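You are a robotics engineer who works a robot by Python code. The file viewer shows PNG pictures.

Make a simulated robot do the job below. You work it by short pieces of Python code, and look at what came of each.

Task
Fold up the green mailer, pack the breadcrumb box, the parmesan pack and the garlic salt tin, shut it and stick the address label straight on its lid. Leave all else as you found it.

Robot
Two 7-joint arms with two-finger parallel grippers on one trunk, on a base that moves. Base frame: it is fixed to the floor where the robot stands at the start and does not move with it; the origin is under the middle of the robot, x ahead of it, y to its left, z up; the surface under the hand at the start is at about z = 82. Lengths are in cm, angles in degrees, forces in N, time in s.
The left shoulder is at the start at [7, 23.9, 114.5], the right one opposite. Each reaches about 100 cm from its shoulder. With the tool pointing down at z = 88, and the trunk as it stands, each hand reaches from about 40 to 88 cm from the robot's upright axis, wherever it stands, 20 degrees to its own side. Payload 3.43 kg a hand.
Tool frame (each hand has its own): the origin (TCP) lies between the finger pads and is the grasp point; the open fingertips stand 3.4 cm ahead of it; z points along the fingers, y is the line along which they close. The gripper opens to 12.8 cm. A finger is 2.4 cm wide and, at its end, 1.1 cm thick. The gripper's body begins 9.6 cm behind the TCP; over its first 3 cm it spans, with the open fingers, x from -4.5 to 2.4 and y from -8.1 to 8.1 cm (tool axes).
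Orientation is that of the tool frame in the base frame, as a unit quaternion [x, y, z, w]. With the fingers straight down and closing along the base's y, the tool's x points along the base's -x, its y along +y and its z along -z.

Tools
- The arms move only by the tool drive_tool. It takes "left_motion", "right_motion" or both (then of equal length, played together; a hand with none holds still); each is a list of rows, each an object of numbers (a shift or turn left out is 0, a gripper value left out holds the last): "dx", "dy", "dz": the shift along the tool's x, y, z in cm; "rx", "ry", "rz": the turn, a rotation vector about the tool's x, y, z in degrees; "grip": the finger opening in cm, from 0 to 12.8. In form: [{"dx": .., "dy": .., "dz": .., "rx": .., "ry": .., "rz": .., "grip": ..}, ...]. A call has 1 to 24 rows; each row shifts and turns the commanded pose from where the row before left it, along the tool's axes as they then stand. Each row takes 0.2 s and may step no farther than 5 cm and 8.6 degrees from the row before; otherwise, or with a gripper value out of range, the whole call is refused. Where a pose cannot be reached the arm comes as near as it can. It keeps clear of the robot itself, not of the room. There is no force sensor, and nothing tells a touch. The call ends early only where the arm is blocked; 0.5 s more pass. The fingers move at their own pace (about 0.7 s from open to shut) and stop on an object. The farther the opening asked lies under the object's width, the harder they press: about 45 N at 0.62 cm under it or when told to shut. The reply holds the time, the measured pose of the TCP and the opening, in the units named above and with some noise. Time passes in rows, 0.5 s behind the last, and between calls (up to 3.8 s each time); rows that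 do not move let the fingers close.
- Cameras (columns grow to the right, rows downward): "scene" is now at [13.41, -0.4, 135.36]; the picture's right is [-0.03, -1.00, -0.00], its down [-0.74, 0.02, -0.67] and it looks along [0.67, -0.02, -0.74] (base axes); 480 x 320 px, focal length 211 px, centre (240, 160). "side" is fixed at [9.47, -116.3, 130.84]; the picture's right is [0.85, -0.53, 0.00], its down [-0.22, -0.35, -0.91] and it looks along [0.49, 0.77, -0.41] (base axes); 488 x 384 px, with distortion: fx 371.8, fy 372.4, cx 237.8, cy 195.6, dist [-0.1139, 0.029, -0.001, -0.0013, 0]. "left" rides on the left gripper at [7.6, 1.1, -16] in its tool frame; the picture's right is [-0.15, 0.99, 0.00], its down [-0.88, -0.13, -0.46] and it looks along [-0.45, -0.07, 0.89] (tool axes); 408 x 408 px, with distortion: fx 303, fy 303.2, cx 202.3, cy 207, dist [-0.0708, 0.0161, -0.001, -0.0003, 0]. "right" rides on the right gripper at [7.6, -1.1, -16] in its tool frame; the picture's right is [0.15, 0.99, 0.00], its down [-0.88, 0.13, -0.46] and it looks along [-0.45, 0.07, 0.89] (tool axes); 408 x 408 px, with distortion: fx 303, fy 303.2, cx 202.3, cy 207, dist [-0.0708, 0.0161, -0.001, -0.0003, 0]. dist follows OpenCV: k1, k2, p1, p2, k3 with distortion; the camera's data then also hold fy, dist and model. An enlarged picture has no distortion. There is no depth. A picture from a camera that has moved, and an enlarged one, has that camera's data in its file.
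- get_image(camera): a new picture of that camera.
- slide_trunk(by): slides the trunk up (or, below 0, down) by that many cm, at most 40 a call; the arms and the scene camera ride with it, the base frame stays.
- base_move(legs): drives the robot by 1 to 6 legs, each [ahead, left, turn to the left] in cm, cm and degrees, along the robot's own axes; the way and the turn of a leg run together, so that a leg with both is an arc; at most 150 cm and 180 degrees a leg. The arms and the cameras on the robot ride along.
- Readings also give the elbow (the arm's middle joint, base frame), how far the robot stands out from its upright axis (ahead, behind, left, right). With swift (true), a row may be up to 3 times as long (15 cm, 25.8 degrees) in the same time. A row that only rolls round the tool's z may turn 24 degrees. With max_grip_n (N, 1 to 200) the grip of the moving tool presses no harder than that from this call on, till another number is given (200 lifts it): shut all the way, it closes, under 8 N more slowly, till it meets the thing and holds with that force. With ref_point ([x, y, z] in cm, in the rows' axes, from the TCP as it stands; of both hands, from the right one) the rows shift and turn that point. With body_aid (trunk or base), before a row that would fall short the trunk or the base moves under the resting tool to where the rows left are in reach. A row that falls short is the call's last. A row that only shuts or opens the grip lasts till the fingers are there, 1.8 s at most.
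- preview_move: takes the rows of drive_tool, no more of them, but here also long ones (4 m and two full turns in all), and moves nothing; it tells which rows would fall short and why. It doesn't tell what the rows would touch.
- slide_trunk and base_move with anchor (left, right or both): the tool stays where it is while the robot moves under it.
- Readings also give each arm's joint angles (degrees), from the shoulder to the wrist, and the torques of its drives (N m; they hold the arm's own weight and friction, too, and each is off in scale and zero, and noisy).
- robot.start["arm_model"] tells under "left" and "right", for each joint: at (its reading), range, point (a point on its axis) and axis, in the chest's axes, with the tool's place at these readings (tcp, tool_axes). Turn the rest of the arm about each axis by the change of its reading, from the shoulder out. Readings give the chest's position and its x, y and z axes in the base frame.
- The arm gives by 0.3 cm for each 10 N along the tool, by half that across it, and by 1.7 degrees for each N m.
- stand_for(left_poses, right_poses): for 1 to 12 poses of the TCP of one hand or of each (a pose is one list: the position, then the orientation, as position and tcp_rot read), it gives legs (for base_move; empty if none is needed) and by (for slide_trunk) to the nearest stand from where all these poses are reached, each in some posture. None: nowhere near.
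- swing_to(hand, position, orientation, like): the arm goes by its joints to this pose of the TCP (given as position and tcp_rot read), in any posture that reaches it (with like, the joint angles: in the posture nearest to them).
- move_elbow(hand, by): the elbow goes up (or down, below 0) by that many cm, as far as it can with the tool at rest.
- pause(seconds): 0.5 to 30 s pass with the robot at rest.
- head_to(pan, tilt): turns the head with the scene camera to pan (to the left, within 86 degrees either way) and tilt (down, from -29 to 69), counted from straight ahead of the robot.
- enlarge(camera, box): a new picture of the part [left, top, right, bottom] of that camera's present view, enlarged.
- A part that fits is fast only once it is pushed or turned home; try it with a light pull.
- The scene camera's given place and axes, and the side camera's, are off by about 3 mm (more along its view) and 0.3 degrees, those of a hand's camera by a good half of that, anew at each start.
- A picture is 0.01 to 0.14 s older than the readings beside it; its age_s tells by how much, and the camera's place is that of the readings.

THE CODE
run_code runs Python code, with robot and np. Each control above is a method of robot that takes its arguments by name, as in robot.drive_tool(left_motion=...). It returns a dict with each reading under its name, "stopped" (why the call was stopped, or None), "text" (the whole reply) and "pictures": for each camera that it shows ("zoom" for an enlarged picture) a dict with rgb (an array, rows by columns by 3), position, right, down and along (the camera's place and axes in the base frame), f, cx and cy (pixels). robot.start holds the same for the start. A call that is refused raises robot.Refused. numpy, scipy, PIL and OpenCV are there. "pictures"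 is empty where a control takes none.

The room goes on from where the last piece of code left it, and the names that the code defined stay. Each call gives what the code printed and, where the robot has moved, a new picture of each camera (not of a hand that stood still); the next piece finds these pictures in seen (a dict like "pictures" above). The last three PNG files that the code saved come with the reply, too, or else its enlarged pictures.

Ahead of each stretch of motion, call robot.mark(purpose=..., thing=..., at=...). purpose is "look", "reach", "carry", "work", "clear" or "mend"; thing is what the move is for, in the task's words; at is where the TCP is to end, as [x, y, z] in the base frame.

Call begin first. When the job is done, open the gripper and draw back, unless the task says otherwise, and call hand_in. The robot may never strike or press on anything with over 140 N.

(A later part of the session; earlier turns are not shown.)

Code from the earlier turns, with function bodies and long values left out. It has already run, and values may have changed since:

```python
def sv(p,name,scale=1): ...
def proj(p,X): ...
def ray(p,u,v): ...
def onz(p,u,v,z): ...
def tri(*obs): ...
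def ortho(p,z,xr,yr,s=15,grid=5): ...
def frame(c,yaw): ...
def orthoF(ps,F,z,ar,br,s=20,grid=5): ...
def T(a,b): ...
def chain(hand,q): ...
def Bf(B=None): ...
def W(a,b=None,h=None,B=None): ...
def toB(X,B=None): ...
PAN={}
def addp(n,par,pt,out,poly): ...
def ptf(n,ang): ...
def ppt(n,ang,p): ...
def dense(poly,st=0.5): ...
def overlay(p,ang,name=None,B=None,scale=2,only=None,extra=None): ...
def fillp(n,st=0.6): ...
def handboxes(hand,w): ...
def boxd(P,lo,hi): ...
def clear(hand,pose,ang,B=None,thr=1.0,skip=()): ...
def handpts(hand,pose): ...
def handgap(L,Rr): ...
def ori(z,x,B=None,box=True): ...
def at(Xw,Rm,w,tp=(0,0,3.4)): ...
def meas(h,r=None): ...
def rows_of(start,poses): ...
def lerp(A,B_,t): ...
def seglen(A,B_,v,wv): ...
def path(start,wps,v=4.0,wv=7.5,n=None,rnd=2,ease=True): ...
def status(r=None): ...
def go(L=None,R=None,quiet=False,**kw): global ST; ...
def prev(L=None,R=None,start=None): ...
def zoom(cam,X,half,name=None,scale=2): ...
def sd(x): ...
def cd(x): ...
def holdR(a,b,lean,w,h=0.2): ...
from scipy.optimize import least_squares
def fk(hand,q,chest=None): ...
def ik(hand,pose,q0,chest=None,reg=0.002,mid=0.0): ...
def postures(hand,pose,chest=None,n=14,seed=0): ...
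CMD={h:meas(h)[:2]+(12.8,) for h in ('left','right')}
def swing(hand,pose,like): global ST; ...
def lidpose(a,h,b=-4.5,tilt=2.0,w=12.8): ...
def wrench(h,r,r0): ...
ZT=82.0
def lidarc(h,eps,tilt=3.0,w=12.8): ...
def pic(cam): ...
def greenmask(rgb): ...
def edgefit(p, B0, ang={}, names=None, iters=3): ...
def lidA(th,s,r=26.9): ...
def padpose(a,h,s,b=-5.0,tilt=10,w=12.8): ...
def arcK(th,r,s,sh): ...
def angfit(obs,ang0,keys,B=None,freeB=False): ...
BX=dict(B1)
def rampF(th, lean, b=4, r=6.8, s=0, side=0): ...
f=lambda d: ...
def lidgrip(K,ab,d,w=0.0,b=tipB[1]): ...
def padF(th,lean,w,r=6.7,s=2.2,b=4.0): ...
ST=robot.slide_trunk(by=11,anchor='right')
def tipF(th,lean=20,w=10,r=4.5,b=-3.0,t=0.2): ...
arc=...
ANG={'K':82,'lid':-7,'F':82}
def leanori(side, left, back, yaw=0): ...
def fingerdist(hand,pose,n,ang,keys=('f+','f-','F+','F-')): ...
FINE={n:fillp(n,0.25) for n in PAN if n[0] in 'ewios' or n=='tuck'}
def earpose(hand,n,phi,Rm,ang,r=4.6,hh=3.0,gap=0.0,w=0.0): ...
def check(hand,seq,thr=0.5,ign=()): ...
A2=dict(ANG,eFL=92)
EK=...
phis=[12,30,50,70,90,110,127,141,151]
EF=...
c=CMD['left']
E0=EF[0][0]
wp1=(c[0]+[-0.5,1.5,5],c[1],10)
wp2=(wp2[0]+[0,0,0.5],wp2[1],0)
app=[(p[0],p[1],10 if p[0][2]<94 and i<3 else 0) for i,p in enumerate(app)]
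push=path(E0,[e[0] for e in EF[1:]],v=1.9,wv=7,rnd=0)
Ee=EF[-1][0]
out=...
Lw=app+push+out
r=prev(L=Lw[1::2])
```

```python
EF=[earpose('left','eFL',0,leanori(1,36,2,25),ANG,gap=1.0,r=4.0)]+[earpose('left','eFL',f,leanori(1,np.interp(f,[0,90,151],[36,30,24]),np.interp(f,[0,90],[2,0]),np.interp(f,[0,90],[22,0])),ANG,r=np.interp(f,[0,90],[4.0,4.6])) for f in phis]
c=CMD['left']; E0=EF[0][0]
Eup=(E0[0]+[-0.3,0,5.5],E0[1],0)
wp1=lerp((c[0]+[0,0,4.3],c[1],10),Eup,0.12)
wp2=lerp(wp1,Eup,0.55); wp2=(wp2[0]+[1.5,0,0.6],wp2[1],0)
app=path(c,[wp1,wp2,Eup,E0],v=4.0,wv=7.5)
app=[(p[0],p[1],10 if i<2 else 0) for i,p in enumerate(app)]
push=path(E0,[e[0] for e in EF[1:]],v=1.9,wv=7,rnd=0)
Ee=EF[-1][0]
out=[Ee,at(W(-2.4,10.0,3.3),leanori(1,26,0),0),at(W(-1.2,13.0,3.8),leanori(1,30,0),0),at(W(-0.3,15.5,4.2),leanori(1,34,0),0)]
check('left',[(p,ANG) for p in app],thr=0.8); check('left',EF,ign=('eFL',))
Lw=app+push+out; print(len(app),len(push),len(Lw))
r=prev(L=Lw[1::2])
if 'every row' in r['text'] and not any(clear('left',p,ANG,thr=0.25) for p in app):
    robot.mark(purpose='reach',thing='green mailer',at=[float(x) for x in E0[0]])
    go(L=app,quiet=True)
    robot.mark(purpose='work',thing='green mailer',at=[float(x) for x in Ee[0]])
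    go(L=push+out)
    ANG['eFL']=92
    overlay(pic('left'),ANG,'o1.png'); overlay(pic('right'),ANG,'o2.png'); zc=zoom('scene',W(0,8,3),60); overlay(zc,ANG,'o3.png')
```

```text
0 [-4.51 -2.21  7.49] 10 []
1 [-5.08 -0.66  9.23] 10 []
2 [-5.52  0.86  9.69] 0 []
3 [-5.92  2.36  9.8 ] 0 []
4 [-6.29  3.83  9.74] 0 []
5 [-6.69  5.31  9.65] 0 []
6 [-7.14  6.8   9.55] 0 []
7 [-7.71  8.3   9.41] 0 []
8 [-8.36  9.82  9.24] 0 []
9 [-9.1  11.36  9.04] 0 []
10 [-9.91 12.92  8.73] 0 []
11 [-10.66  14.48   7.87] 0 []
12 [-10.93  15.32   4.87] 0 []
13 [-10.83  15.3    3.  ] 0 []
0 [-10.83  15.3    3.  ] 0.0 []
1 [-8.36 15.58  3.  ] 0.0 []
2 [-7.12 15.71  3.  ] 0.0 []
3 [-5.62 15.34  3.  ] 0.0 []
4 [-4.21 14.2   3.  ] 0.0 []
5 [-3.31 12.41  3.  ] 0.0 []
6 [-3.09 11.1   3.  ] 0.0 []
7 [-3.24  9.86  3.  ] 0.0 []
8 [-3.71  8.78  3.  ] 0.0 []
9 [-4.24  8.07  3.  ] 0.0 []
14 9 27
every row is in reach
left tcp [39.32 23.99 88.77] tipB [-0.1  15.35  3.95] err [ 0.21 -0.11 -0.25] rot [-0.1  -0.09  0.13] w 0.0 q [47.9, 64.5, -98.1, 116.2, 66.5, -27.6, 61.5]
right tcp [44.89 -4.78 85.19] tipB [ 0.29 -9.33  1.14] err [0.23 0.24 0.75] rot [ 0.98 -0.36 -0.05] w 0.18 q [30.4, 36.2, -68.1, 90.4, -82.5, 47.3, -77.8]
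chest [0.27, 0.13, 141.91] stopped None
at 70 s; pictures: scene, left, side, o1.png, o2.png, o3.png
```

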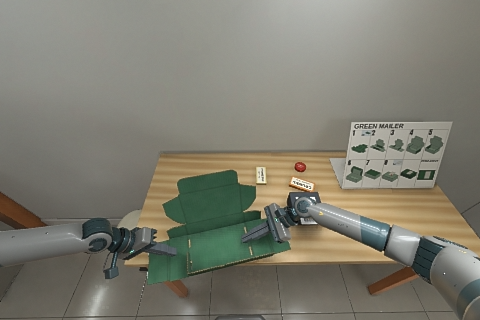

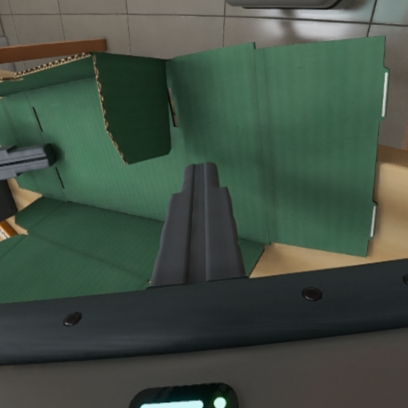

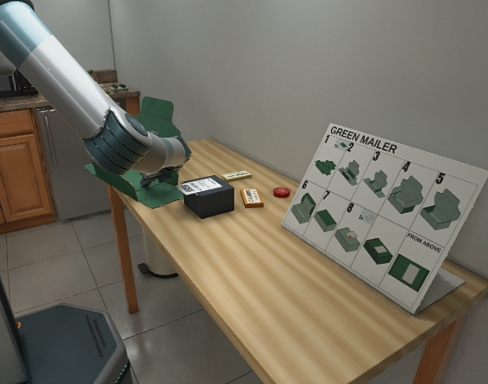

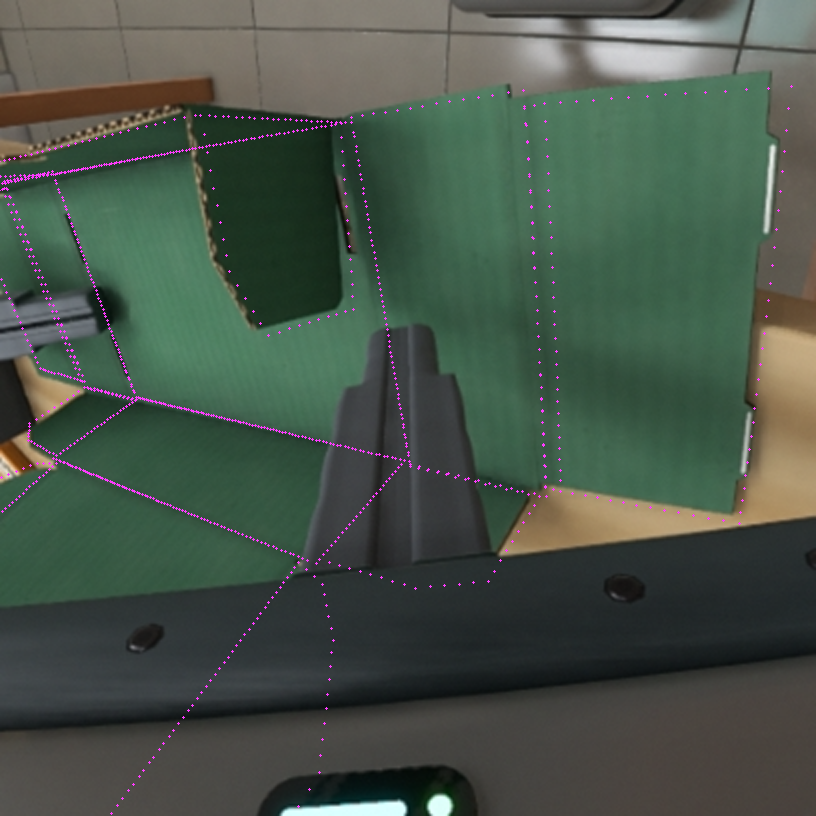

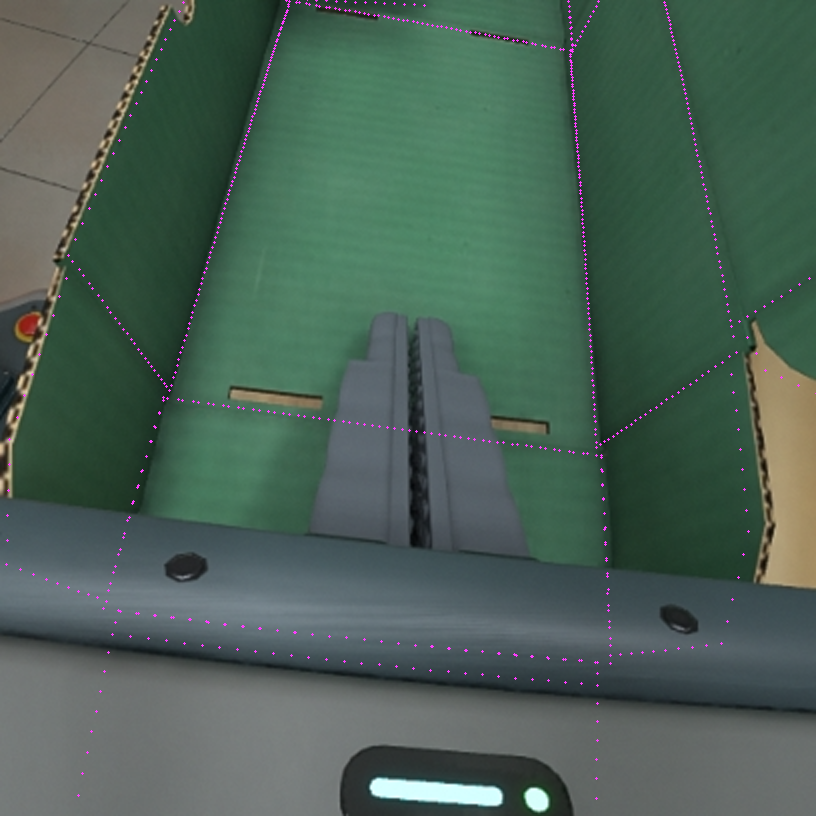

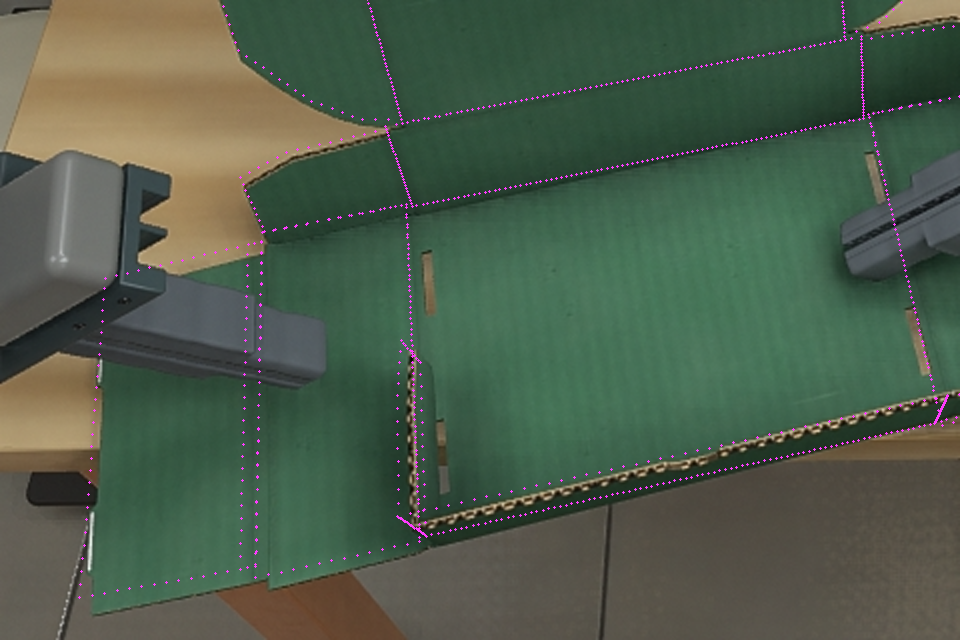

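```python
def ptfit(obs,B=None):
    B=B or BX
    def f(x):
        Bb=dict(x=x[0],y=x[1],yaw=x[2]); return np.concatenate([(proj(p,W(np.array(q,float),B=Bb))-np.array(uv))/p['f']*np.linalg.norm(p['position']-W(0,0,0)) for p,q,uv in obs])
    s=least_squares(f,[B['x'],B['y'],B['yaw']]); print(s.x,'res',s.fun.round(2)); return dict(x=float(s.x[0]),y=float(s.x[1]),yaw=float(s.x[2]))
BX=ptfit([(zc,(3.9,10.93,.3),(429/2,283/2)),(zc,(-3.9,10.93,.3),(443/2,456/2)),(zc,(3.9,-10.93,.3),(875/2,178/2)),(zc,(-3.9,-10.93,.3),(917/2,341/2)),(zc,(-6.85,25.75,.3),(93/2,613/2)),(zc,(-7.6,18.5,.3),(268/2,588/2))])
ANG={'K':81,'lid':-7,'F':81,'eFL':93}
phis=[12,30,50,70,90,110,127,141,151]
EK=[earpose('left','eKL',0,leanori(1,42,0),ANG,gap=1.0,r=4.3)]+[earpose('left','eKL',f,leanori(1,np.interp(f,[0,50,151],[42,40,26]),np.interp(f,[0,50,151],[0,0,6])),ANG,r=np.interp(f,[0,90],[4.3,4.6])) for f in phis]
E0=EK[0][0]; c=CMD['left']; R42=leanori(1,42,0)
app=path(c,[at(W(4.5,18.5,7.6),leanori(1,39,0),0),at(W(9,18.6,8.2),R42,0),at(W(11.4,17.8,6.5),R42,0),E0],v=3.3)
push=path(E0,[e[0] for e in EK[1:]],v=1.9,wv=7,rnd=0); Ee=EK[-1][0]
out=[Ee,at(W(2.6,10.0,3.3),leanori(1,29,4),0),at(W(1.3,13.2,3.7),leanori(1,34,2),0),at(W(-0.3,16.8,4.0),leanori(1,39,0),0)]
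check('left',[(p,ANG) for p in app],thr=0.9); check('left',EK,ign=('eKL',),thr=0.9)
Lw=app+push+out; print(len(app),len(push),len(Lw))
r=prev(L=Lw[1::2])
if 'every row' in r['text'] and not any(clear('left',p,ANG,thr=0.4) for p in app):
    robot.mark(purpose='work',thing='green mailer',at=[float(x) for x in Ee[0]])
    go(L=Lw)
    ANG['eKL']=92
    overlay(pic('left'),ANG,'o1.png'); overlay(pic('right'),ANG,'o2.png'); zc=zoom('scene',W(0,8,3),60); overlay(zc,ANG,'o3.png')
```

```text
[42.42  6.62 11.67] res [ 0.02 -0.06 -0.04 -0.11  0.09  0.13  0.05 -0.12 -0.12  0.05  0.01  0.07]
0 [ 1.25 16.5   5.  ] 0.0 []
1 [ 3.33 17.69  6.57] 0.0 []
2 [ 5.81 18.47  7.71] 0.0 []
3 [ 8.63 18.5   7.93] 0.0 []
4 [10.91 17.81  6.59] 0.0 []
5 [10.95 16.35  4.19] 0.0 []
6 [10.72 15.6   3.  ] 0.0 []
0 [10.72 15.6   3.  ] 0.0 []
1 [ 8.57 15.88  3.  ] 0.0 []
2 [ 7.15 15.93  3.  ] 0.0 []
3 [ 5.51 15.34  3.  ] 0.0 []
4 [ 4.17 14.14  3.  ] 0.0 []
5 [ 3.38 12.37  3.  ] 0.0 []
6 [ 3.17 11.06  3.  ] 0.0 []
7 [3.34 9.81 3.  ] 0.0 []
8 [3.79 8.77 3.  ] 0.0 []
9 [4.34 8.05 3.  ] 0.0 []
7 9 20
every row is in reach
left tcp [38.17 25.2  88.95] tipB [-0.38 16.91  4.31] err [-0.13  0.09  0.31] rot [-0.08 -0.48  0.07] w 0.0 q [54.9, 66.2, -110.9, 114.9, 74.3, -15.1, 54.2]
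right tcp [44.89 -4.78 85.19] tipB [ 0.2  -8.95  1.14] err [0.23 0.24 0.75] rot [ 0.98 -0.36 -0.05] w 0.18 q [30.4, 36.2, -68.1, 90.2, -82.4, 47.3, -78.0]
chest [0.17, 0.11, 141.98] stopped None
at 74 s; pictures: scene, left, side, o1.png, o2.png, o3.png
```

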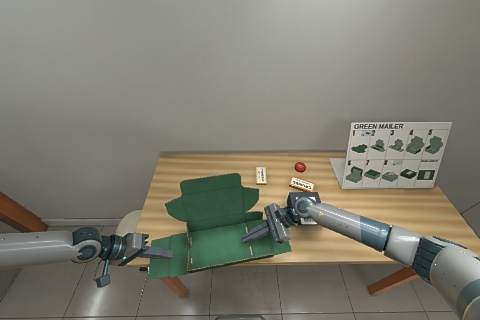

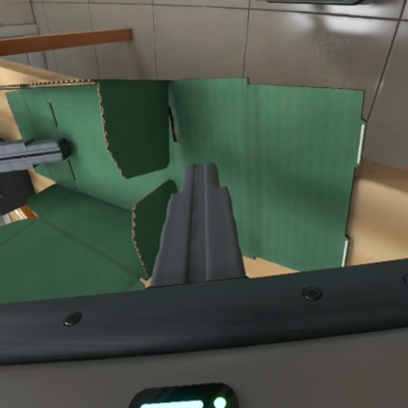

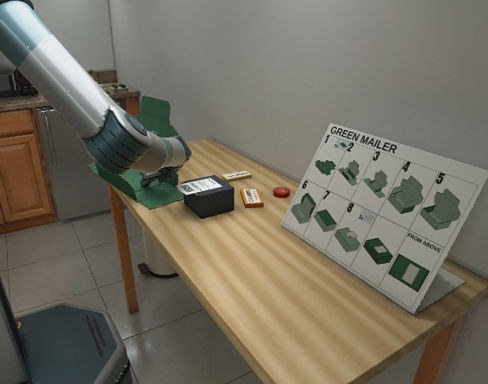

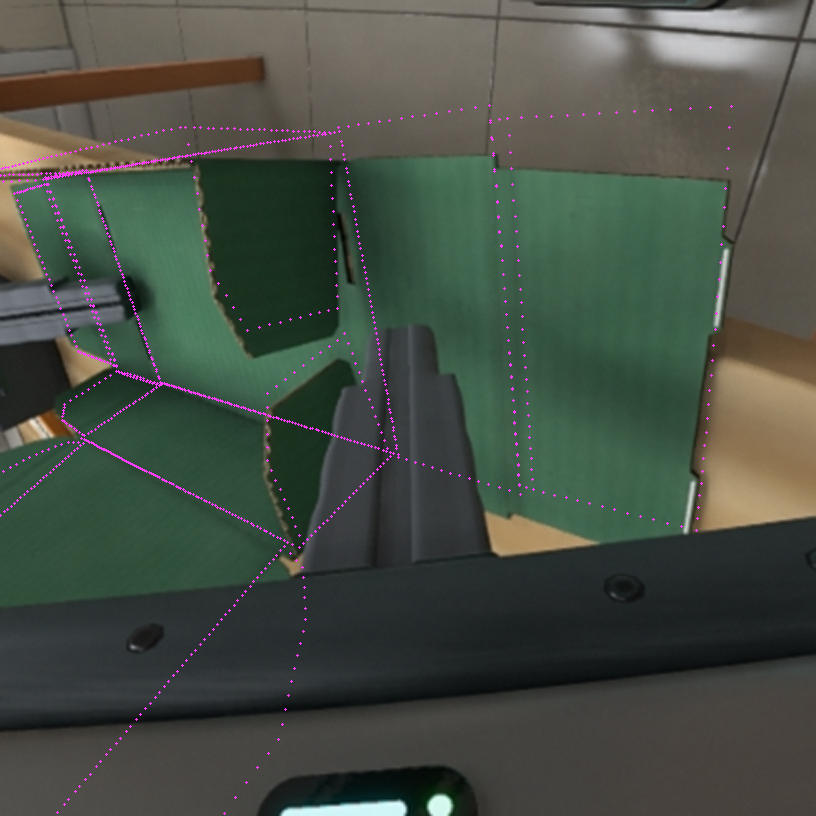

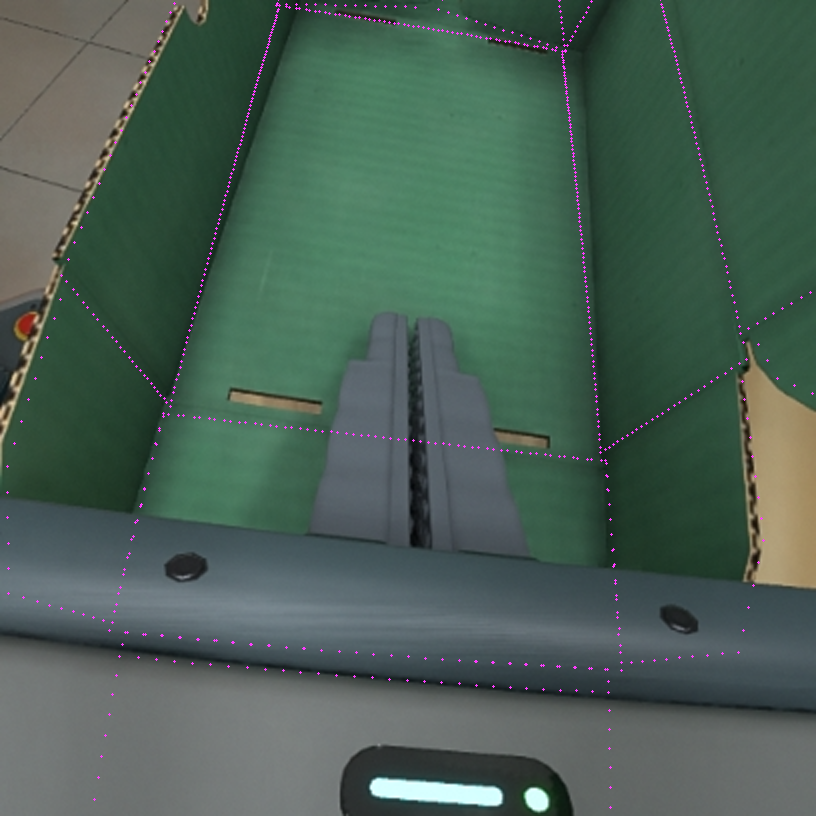

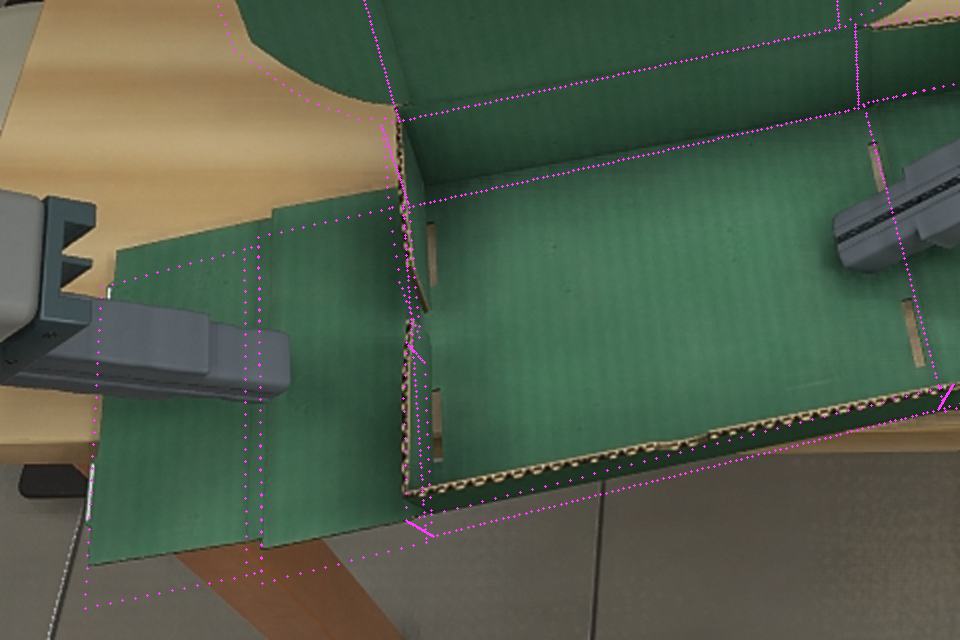

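```python
BX=ptfit([(zc,(3.9,10.93,.3),(432/2,254/2)),(zc,(-3.9,10.93,.3),(437/2,425/2)),(zc,(3.9,-10.93,.3),(877/2,168/2)),(zc,(-3.9,-10.93,.3),(914/2,332/2)),(zc,(-6.85,25.75,.3),(89/2,564/2)),(zc,(-7.6,18.5,.3),(262/2,548/2)),(zc,(6.85,25.75,.3),(117/2,250/2))])
ANG={'K':81,'lid':-7,'F':81,'eFL':93,'eKL':96}
def dirv(g): return np.array([cd(g),sd(g)])
def sidepose(side,al,be,a0,lam=None,w=None,rb=5.0,rho=4.0,gapo=0.15,back=0.0):
    top=np.array([11.6,0.15])+6.9*dirv(al); st=top+0.65*dirv(al+be/2); g=al+be; u=dirv(g); n=np.array([sd(g),-cd(g)])
    O=np.array([11.6,0.15])+rho*dirv(al)+(0.15+gapo)*np.array([sd(al),-cd(al)])
    def corner(l):  # pad corner of the inner finger
        y=np.array([cd(l),-sd(l)]); z=np.array([-sd(l),-cd(l)])
        if g+l<90: return st+6.75*u+0.15*n+(6.75-rb)*z+1.1*y
        if g+l<180: return st+rb*u+0.15*n+1.1*y
        return st+(rb-1.1)*u+0.15*n
    if lam is None:
        lam=30
        for _ in range(20):
            v=O-corner(lam); lam=0.5*lam+0.5*max(0,np.degrees(np.arctan2(-v[1],v[0])))
    I=corner(lam); y=np.array([cd(lam),-sd(lam)])
    if w is None: w=float((O-I)@y)
    I=I+back*y
    Rm=ori([0,-side*sd(lam),-cd(lam)],[-1,0,0]); T=I+y*w/2
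    S_='L' if side>0 else 'R'
    return at(W(a0,side*T[0],T[1]),Rm,w),{'o'+S_:al,'s'+S_:be/2,'i'+S_:be/2},lam
a0=-5.1
seq=[sidepose(1,al,be,a0,55,6.6) for al,be in ((0,0),(4,4),(12,10),(23,17),(35,24),(47,30),(59,35),(71,41),(82,47))]
seq+=[sidepose(1,90,be,a0) for be in (55,66,77,88,99,110,121,132,143,154,164)]
for p,a,l in seq:
    cl=[c for c in clear('left',p,dict(ANG,**a),thr=0.6) if c[0] not in('iL','oL') or c[2]<-0.15]
    hp=handpts('left',p); print(a['oL'],a['iL']*2,'lam',round(l),'w',round(p[2],1),'tip',toB(p[0]+3.4*p[1][:,2]),'table',boxd(hp,[36.8,-100,74],[92,39.9,82]).min().round(1),cl)
Spre=sidepose(1,0,0,a0,55,6.6)[0]; Spre=(Spre[0]+Bf()[1]@[0,1.6,-0.3],Spre[1],6.6)
app=path(CMD['left'],[at(W(-2.5,24,4.5),leanori(1,45,0),0),(Spre[0]+Bf()[1]@[0,2.2,3.5],Spre[1],6.6),Spre],v=3.6)
check('left',[(p,ANG) for p in app],thr=0.9)
print([boxd(handpts('left',p),[36.8,-100,74],[92,39.9,82]).min().round(1) for p in app])
r=prev(L=app[1::2]+[s[0] for s in seq])
```

```text
[42.98  6.37  9.23] res [-0.01 -0.06  0.03 -0.08  0.09  0.14 -0.02 -0.1  -0.05  0.05 -0.01  0.04
 -0.02 -0.01]
0 0.0 lam 55 w 6.6 tip [-5.1  26.99 -4.61] table 1.6 []
4 4.0 lam 55 w 6.6 tip [-5.1  26.93 -3.12] table 1.7 []
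12 10.0 lam 55 w 6.6 tip [-5.1  26.38 -0.44] table 2.2 []
23 17.0 lam 55 w 6.6 tip [-5.1  24.96  2.68] table 2.0 []
35 24.0 lam 55 w 6.6 tip [-5.1  22.92  5.19] table 2.4 []
47 30.0 lam 55 w 6.6 tip [-5.1  20.41  7.  ] table 3.7 []
59 35.0 lam 55 w 6.6 tip [-5.1  17.63  8.09] table 4.6 []
71 41.0 lam 55 w 6.6 tip [-5.1  14.62  8.41] table 4.8 []
82 47.0 lam 55 w 6.6 tip [-5.1  11.94  8.03] table 4.4 []
90 55.0 lam 58 w 6.9 tip [-5.1  10.05  7.07] table 3.2 []
90 66.0 lam 51 w 6.6 tip [-5.1   9.82  6.73] table 3.3 []
90 77.0 lam 45 w 6.3 tip [-5.1   9.66  6.37] table 3.4 []
90 88.0 lam 38 w 5.9 tip [-5.1   9.58  5.98] table 3.5 []
90 99.0 lam 31 w 5.5 tip [-5.1   9.57  5.58] table 3.6 []
90 110.0 lam 25 w 5.0 tip [-5.1   9.63  5.19] table 3.7 []
90 121.0 lam 17 w 4.5 tip [-5.1   9.76  4.82] table 3.8 []
90 132.0 lam 10 w 3.9 tip [-5.1   9.95  4.48] table 4.0 []
90 143.0 lam 1 w 3.4 tip [-5.1  10.21  4.19] table 4.1 [('sL', 'f+', 0.27)]
90 154.0 lam 0 w 2.8 tip [-5.1  10.51  3.76] table 3.8 [('eFL', 'f+', 0.59), ('sL', 'f+', 0.2)]
90 164.0 lam 0 w 2.2 tip [-5.1  10.82  3.43] table 3.4 [('eFL', 'f+', 0.59), ('sL', 'f+', 0.2), ('sL', 'F+', 0.43)]
0 [-1.75 18.7   4.11] 0.0 []
1 [-2.24 21.86  4.18] 0.2 []
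2 [-2.92 24.82  3.36] 1.2 []
3 [-3.76 27.29  1.62] 3.2 []
4 [-4.62 29.39 -0.55] 5.4 []
5 [-5.1  29.48 -3.5 ] 6.6 []
6 [-5.1  28.59 -4.91] 6.6 []
[np.float64(3.4), np.float64(3.4), np.float64(2.1), np.float64(1.0), np.float64(2.2), np.float64(2.0), np.float64(1.9)]
every row is in reach
at 74 s; pictures: scene, side
```

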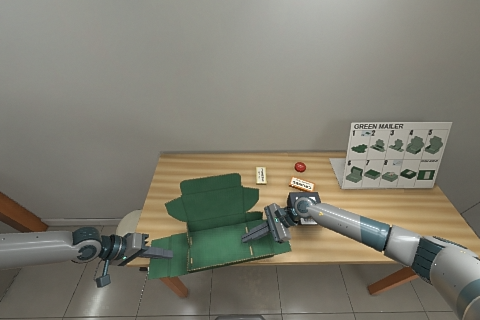

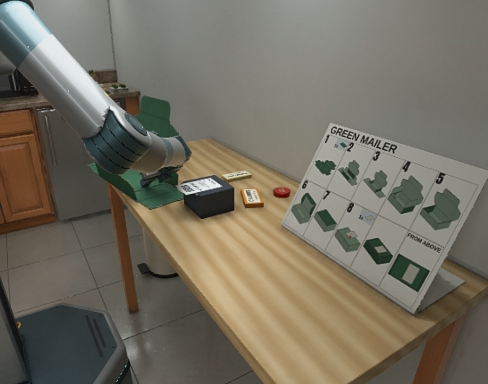

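```python
app=path(CMD['left'],[at(W(-4.6,23,5.0),leanori(1,45,0),0),(Spre[0]+Bf()[1]@[0,1.6,5.0],Spre[1],0),(Spre[0]+Bf()[1]@[0,1.2,0.5],Spre[1],0),Spre],v=3.4)
app=[(p[0],p[1],6.6 if i>=len(app)-3 else 0) for i,p in enumerate(app)]
print([(round(float(boxd(handpts('left',p[:2]+(w_,)),[36.8,-100,74],[92,39.9,82]).min()),1),clear('left',p[:2]+(w_,),ANG,thr=0.7)) for i,p in enumerate(app) for w_ in ([6.6] if i>=len(app)-4 else [0])])
lift=path(Spre,[s[0] for s in seq[:10]],v=2.3,wv=7,rnd=0)
c=CMD['right']; Rw=[(c[0],c[1],8.0)]*len(app)
print(clear('right',meas('right')[:2]+(8.0,),ANG,skip=('base',),thr=0.8),len(app),len(lift))
robot.mark(purpose='reach',thing='green mailer',at=[float(x) for x in Spre[0]])
go(L=app,R=Rw); overlay(pic('left'),ANG,'o1.png'); overlay(pic('right'),ANG,'o2.png');
```

```text
[(3.5, []), (3.8, []), (3.5, []), (2.7, []), (2.4, []), (2.7, []), (2.0, []), (1.9, [])]
[] 8 13
left tcp [33.11 36.48 78.99] tipB [-4.92 28.51 -4.94] err [ 0.2  -0.04 -0.05] rot [-0.35  0.07 -0.1 ] w 6.59 q [4.5, 62.2, -58.1, 80.3, 145.4, -44.6, -39.8]
right tcp [44.97 -4.75 85.31] tipB [ 0.15 -8.58  1.26] err [0.31 0.27 0.87] rot [ 0.94  0.07 -0.2 ] w 8.03 q [30.6, 36.1, -68.0, 90.0, -82.1, 47.6, -77.8]
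chest [0.2, 0.07, 142.05] stopped None
at 76 s; pictures: scene, right, left, side, o1.png, o2.png
```

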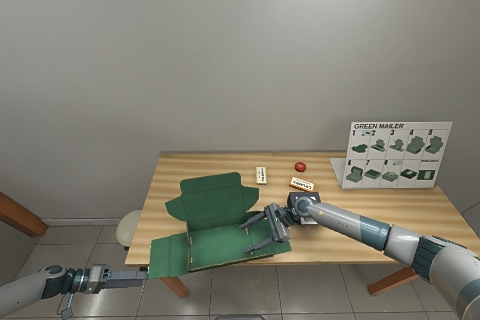

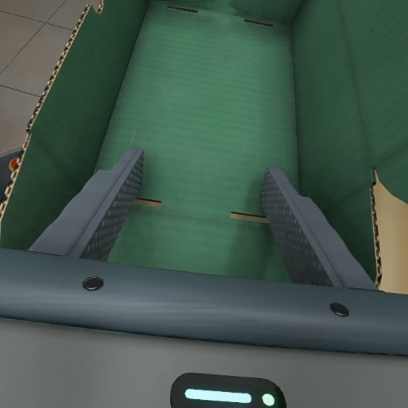

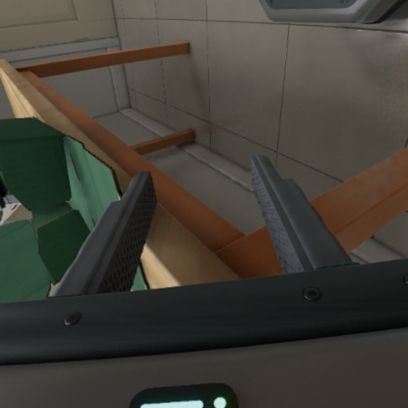

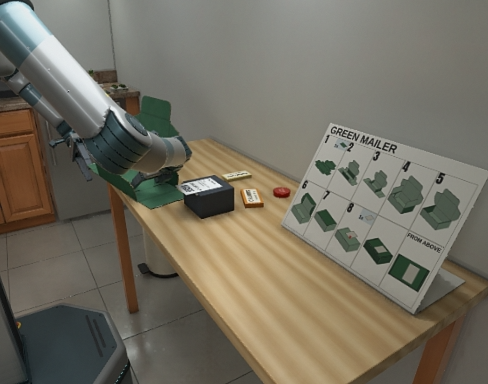

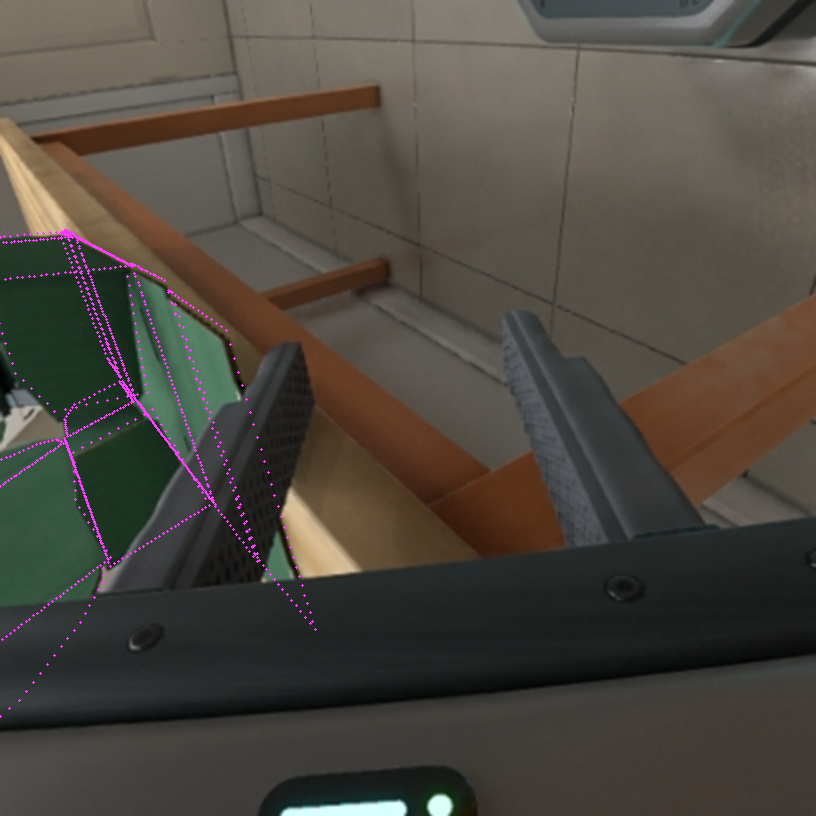

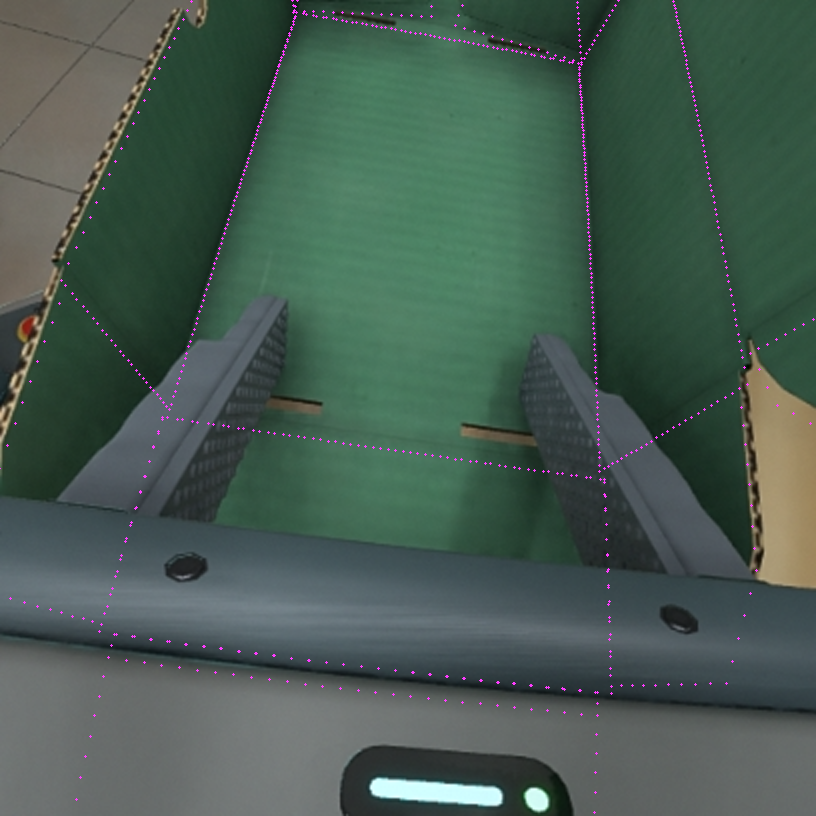

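```python
r=prev(L=lift[1::2]+[s[0] for s in seq[10:]])
if 'every row' in r['text']:
    robot.mark(purpose='work',thing='green mailer',at=[float(x) for x in lift[-1][0]])
    go(L=lift); A=dict(ANG,**seq[9][1])
    overlay(pic('left'),A,'o1.png'); overlay(pic('right'),A,'o2.png'); zc=zoom('scene',W(0,8,3),45); overlay(zc,A,'o3.png')
```

```text
every row is in reach
left tcp [35.92 18.2  90.81] tipB [-5.06  9.93  7.  ] err [ 0.05 -0.1  -0.08] rot [-0.3   0.03  0.16] w 7.02 q [22.1, 63.3, -75.0, 112.9, 116.4, -19.2, 3.7]
right tcp [44.98 -4.74 85.31] tipB [ 0.16 -8.57  1.26] err [0.32 0.28 0.87] rot [ 0.94  0.07 -0.2 ] w 8.03 q [30.5, 36.1, -68.1, 90.0, -82.1, 47.5, -77.9]
chest [0.24, 0.09, 142.09] stopped None
at 79 s; pictures: scene, left, side, o1.png, o2.png, o3.png
```

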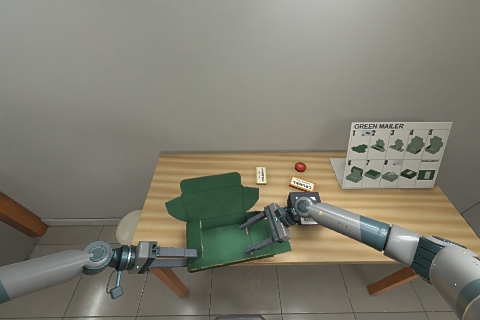

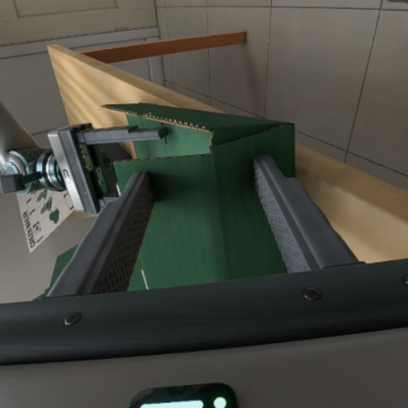

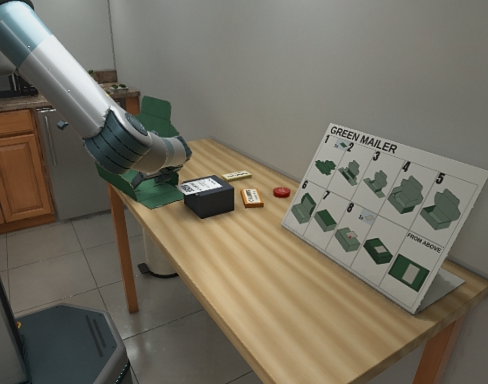

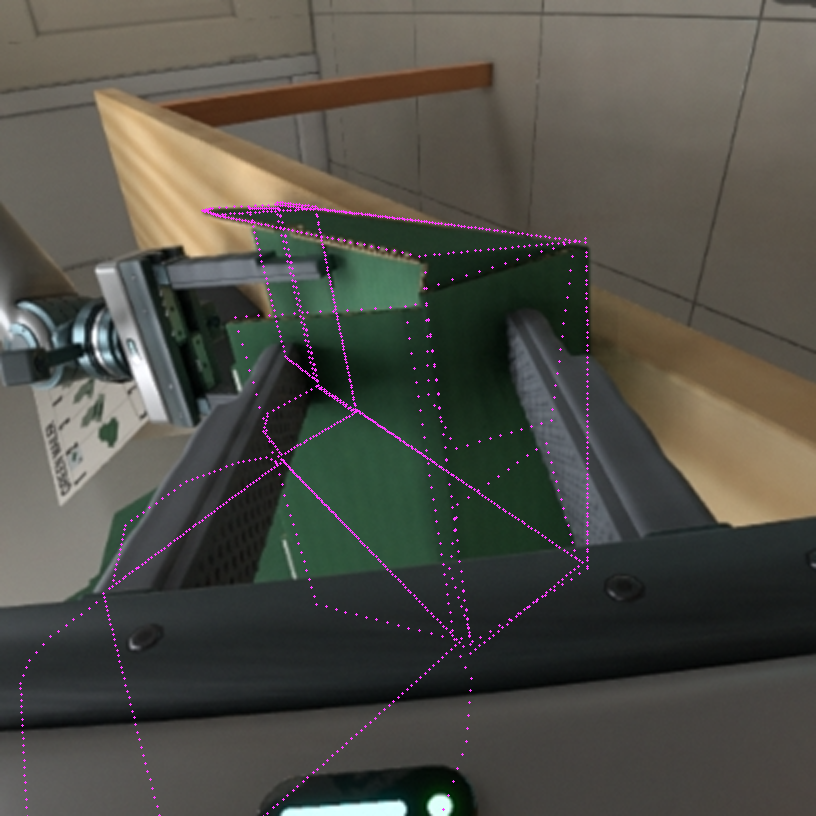

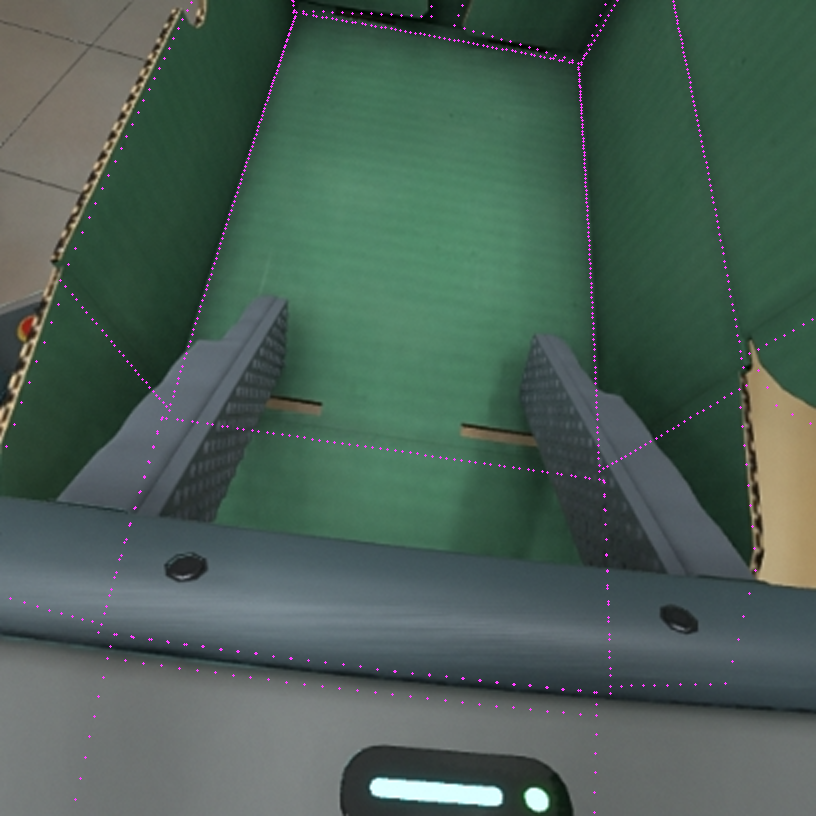

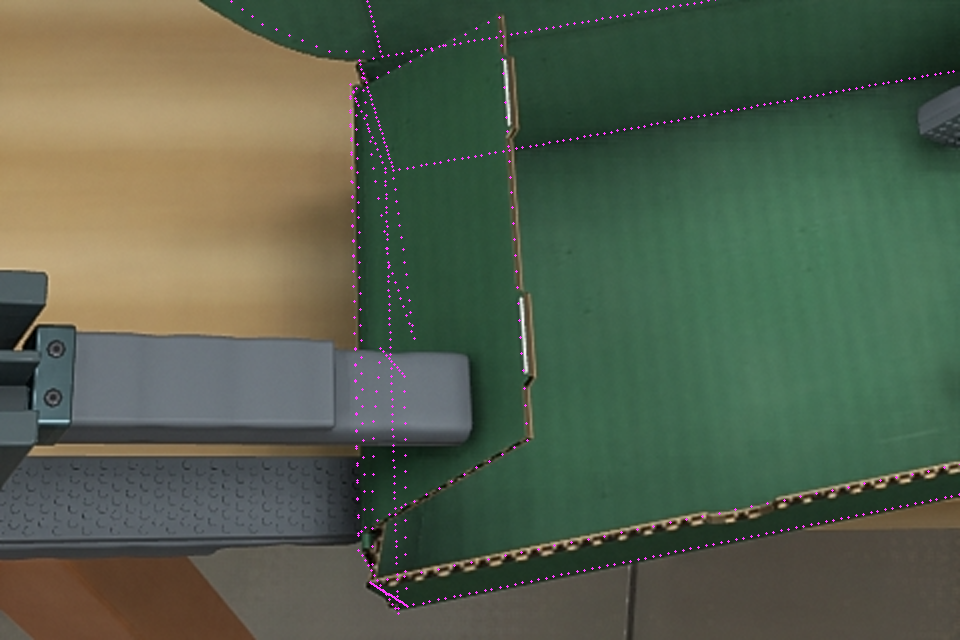

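```python
roll=[sidepose(1,90,be,a0) for be in (61,71,82,93,104,115,126,137,147,156,162)]
Lw=[s[0] for s in roll]
robot.mark(purpose='work',thing='green mailer',at=[float(x) for x in Lw[-1][0]])
go(L=Lw); A=dict(ANG,**roll[-1][1])
overlay(pic('left'),A,'o1.png'); sv(robot.enlarge(camera='right',box=[110,0,330,120])['pictures']['zoom'],'o2.png',2); zc=zoom('scene',W(0,8,3),45,'o3.png')
```

```text
left tcp [36.3  15.76 89.53] tipB [-5.07 10.31  4.13] err [ 0.08 -0.4   0.64] rot [-0.44 -0.27  0.28] w 2.4 q [44.7, 40.5, -89.3, 125.4, 44.9, -86.3, 95.5]
right tcp [44.87 -4.89 85.31] tipB [ 0.02 -8.7   1.27] err [0.21 0.13 0.87] rot [ 1.11  0.2  -0.05] w 8.03 q [30.5, 36.1, -68.1, 90.0, -82.1, 47.6, -77.8]
chest [0.05, -0.02, 141.9] stopped None
at 82 s; pictures: scene, left, side, o1.png, o2.png, o3.png
```

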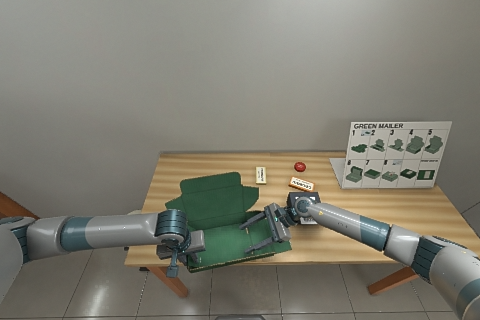

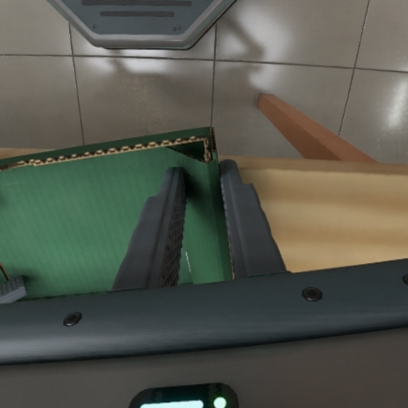

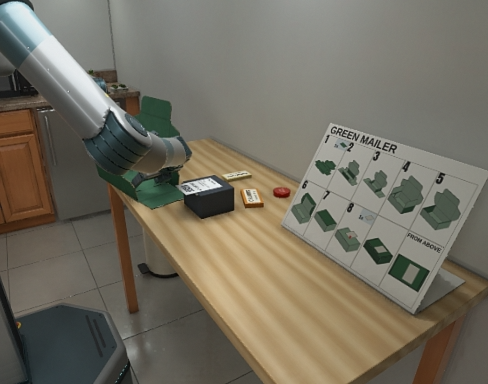

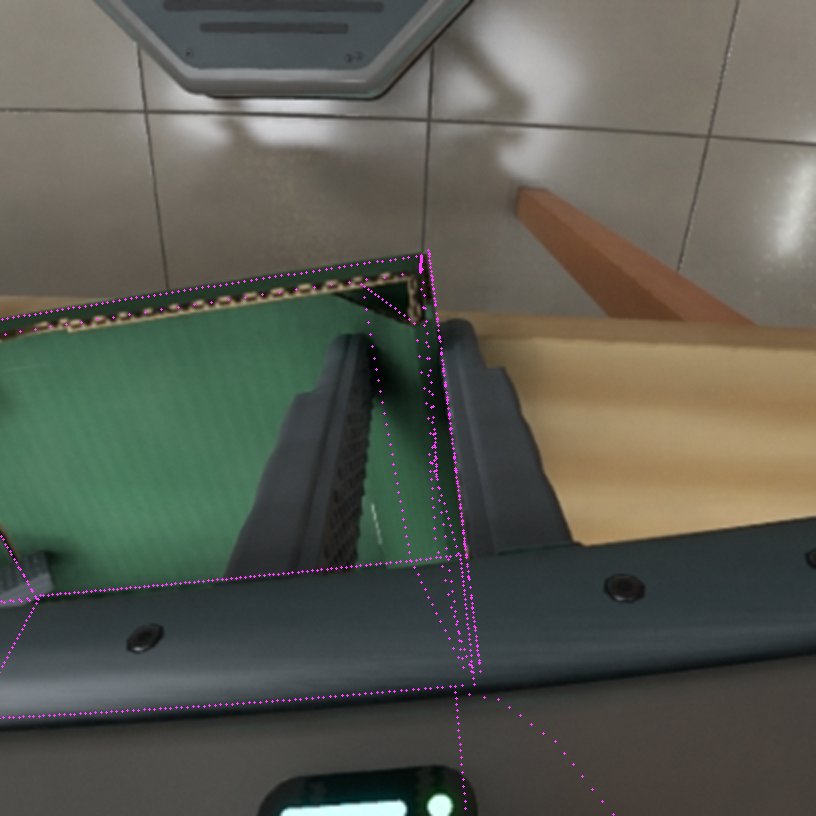

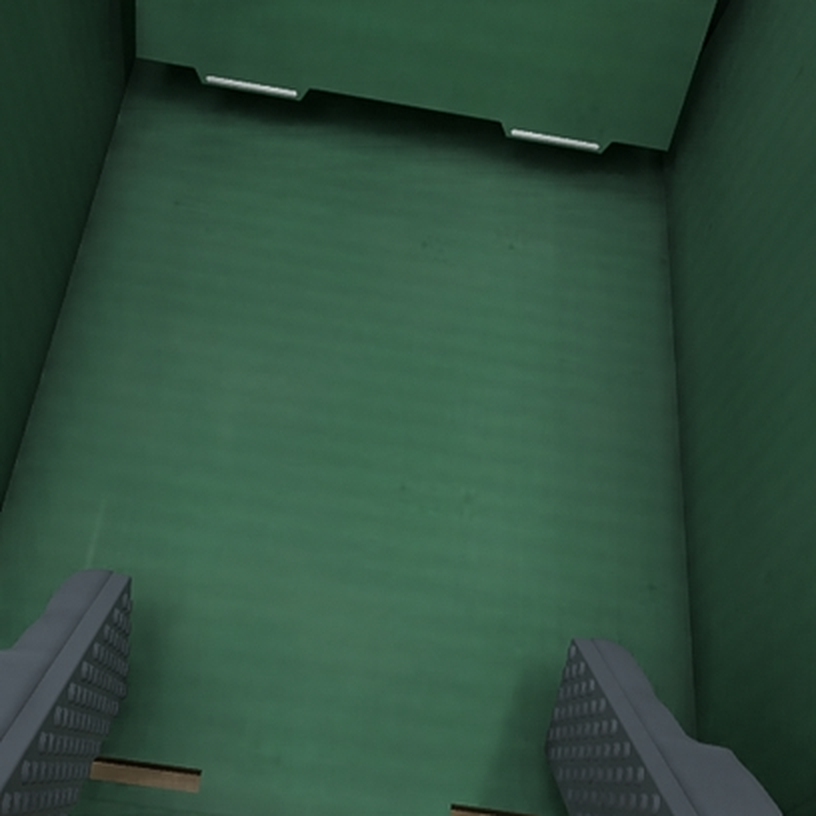

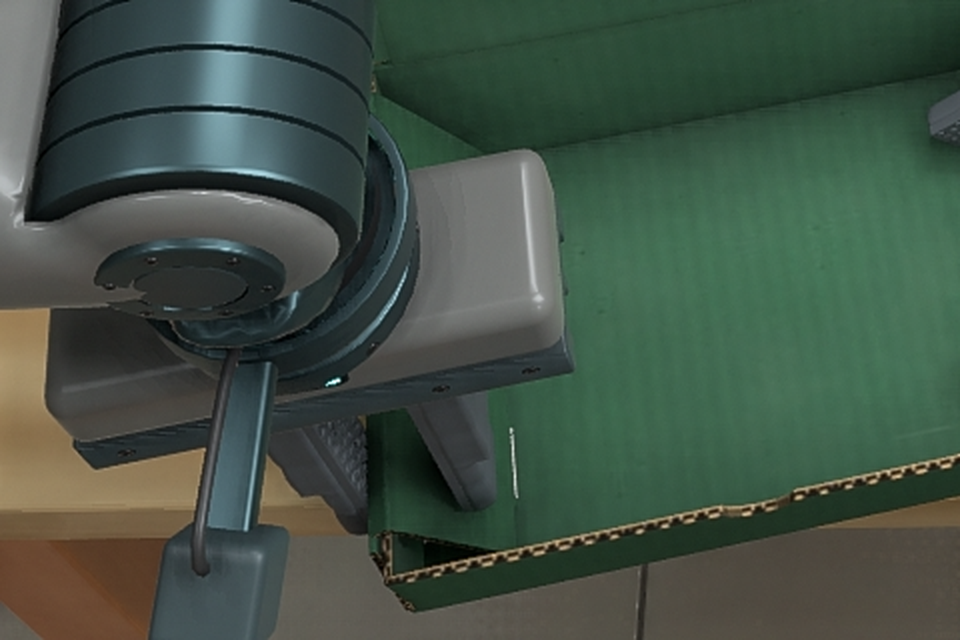

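```python
zr=robot.enlarge(camera='right',box=[110,0,330,120])['pictures']['zoom']
X,e=tri((zr,251/2,86/2),(zc,514/2,463/2)); print(toB(X),e)
print(toB(onz(zr,251/2,86/2,82.3)),toB(onz(zc,514/2,463/2,82.3)))
zl=robot.enlarge(camera='left',box=[150,115,250,215])['pictures']['zoom']
sv({'rgb':np.clip(zl['rgb'].astype(float)*2.0,0,255)},'o1.png',2)
zc2=zoom('scene',W(-6.5,10.5,5),14); sv({'rgb':np.clip(zc2['rgb'].astype(float)*1.6,0,255)},'o2.png',2)
print(ST['left_joint torques'])
```

```text
[-4.03  7.69  1.77] [0.16141087747150165, 0.16141087747151295]
[-4.17 10.19  0.3 ] [-3.7   7.81  0.3 ]
[14.0, 9.38, 5.66, 3.4, -0.48, -0.36, 0.48]
at 82 s; pictures: o1.png, o2.png
```

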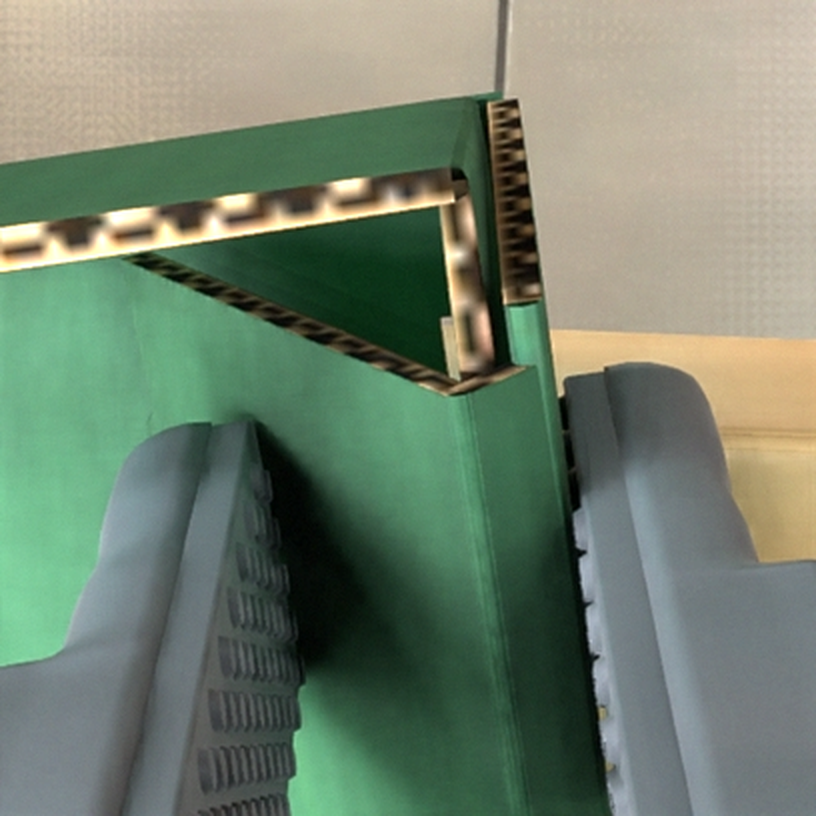

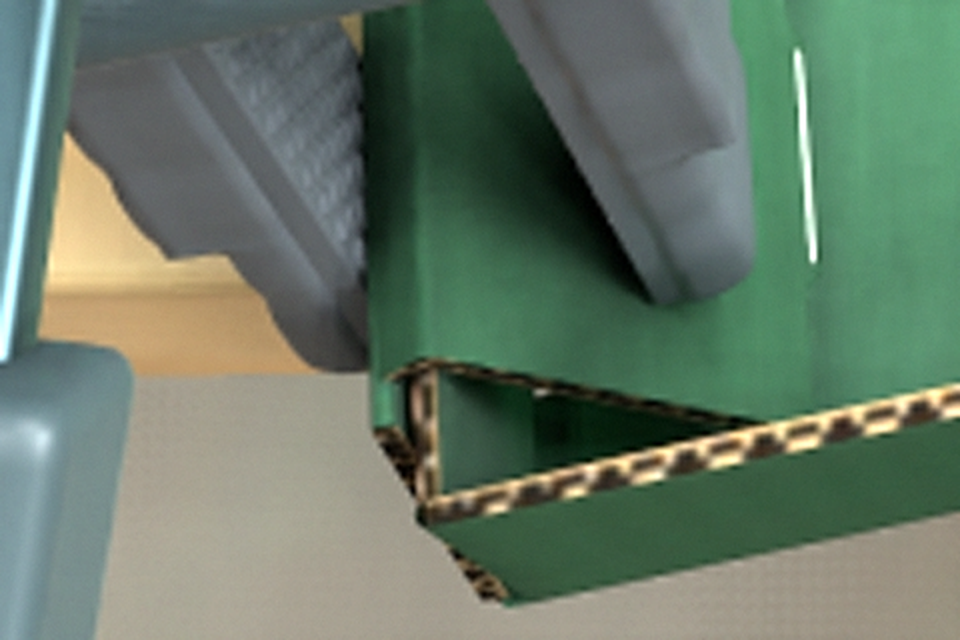

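```python
pl=pic('left'); c=CMD['left']
print(pl['position'], c[0]+c[1]@[7.6,1.1,-16], ST['pictures']['left']['position'])
print(ST['text'])
```

```text
Traceback (most recent call last):
  File "code53", line 3, in <module>
    print(pl['position'], c[0]+c[1]@[7.6,1.1,-16], ST['pictures']['left']['position'])
                                                   ~~~~~~~~~~~~~~^^^^^^^^
KeyError: 'left'
at 82 s; pictures: none, as the robot has not moved
```

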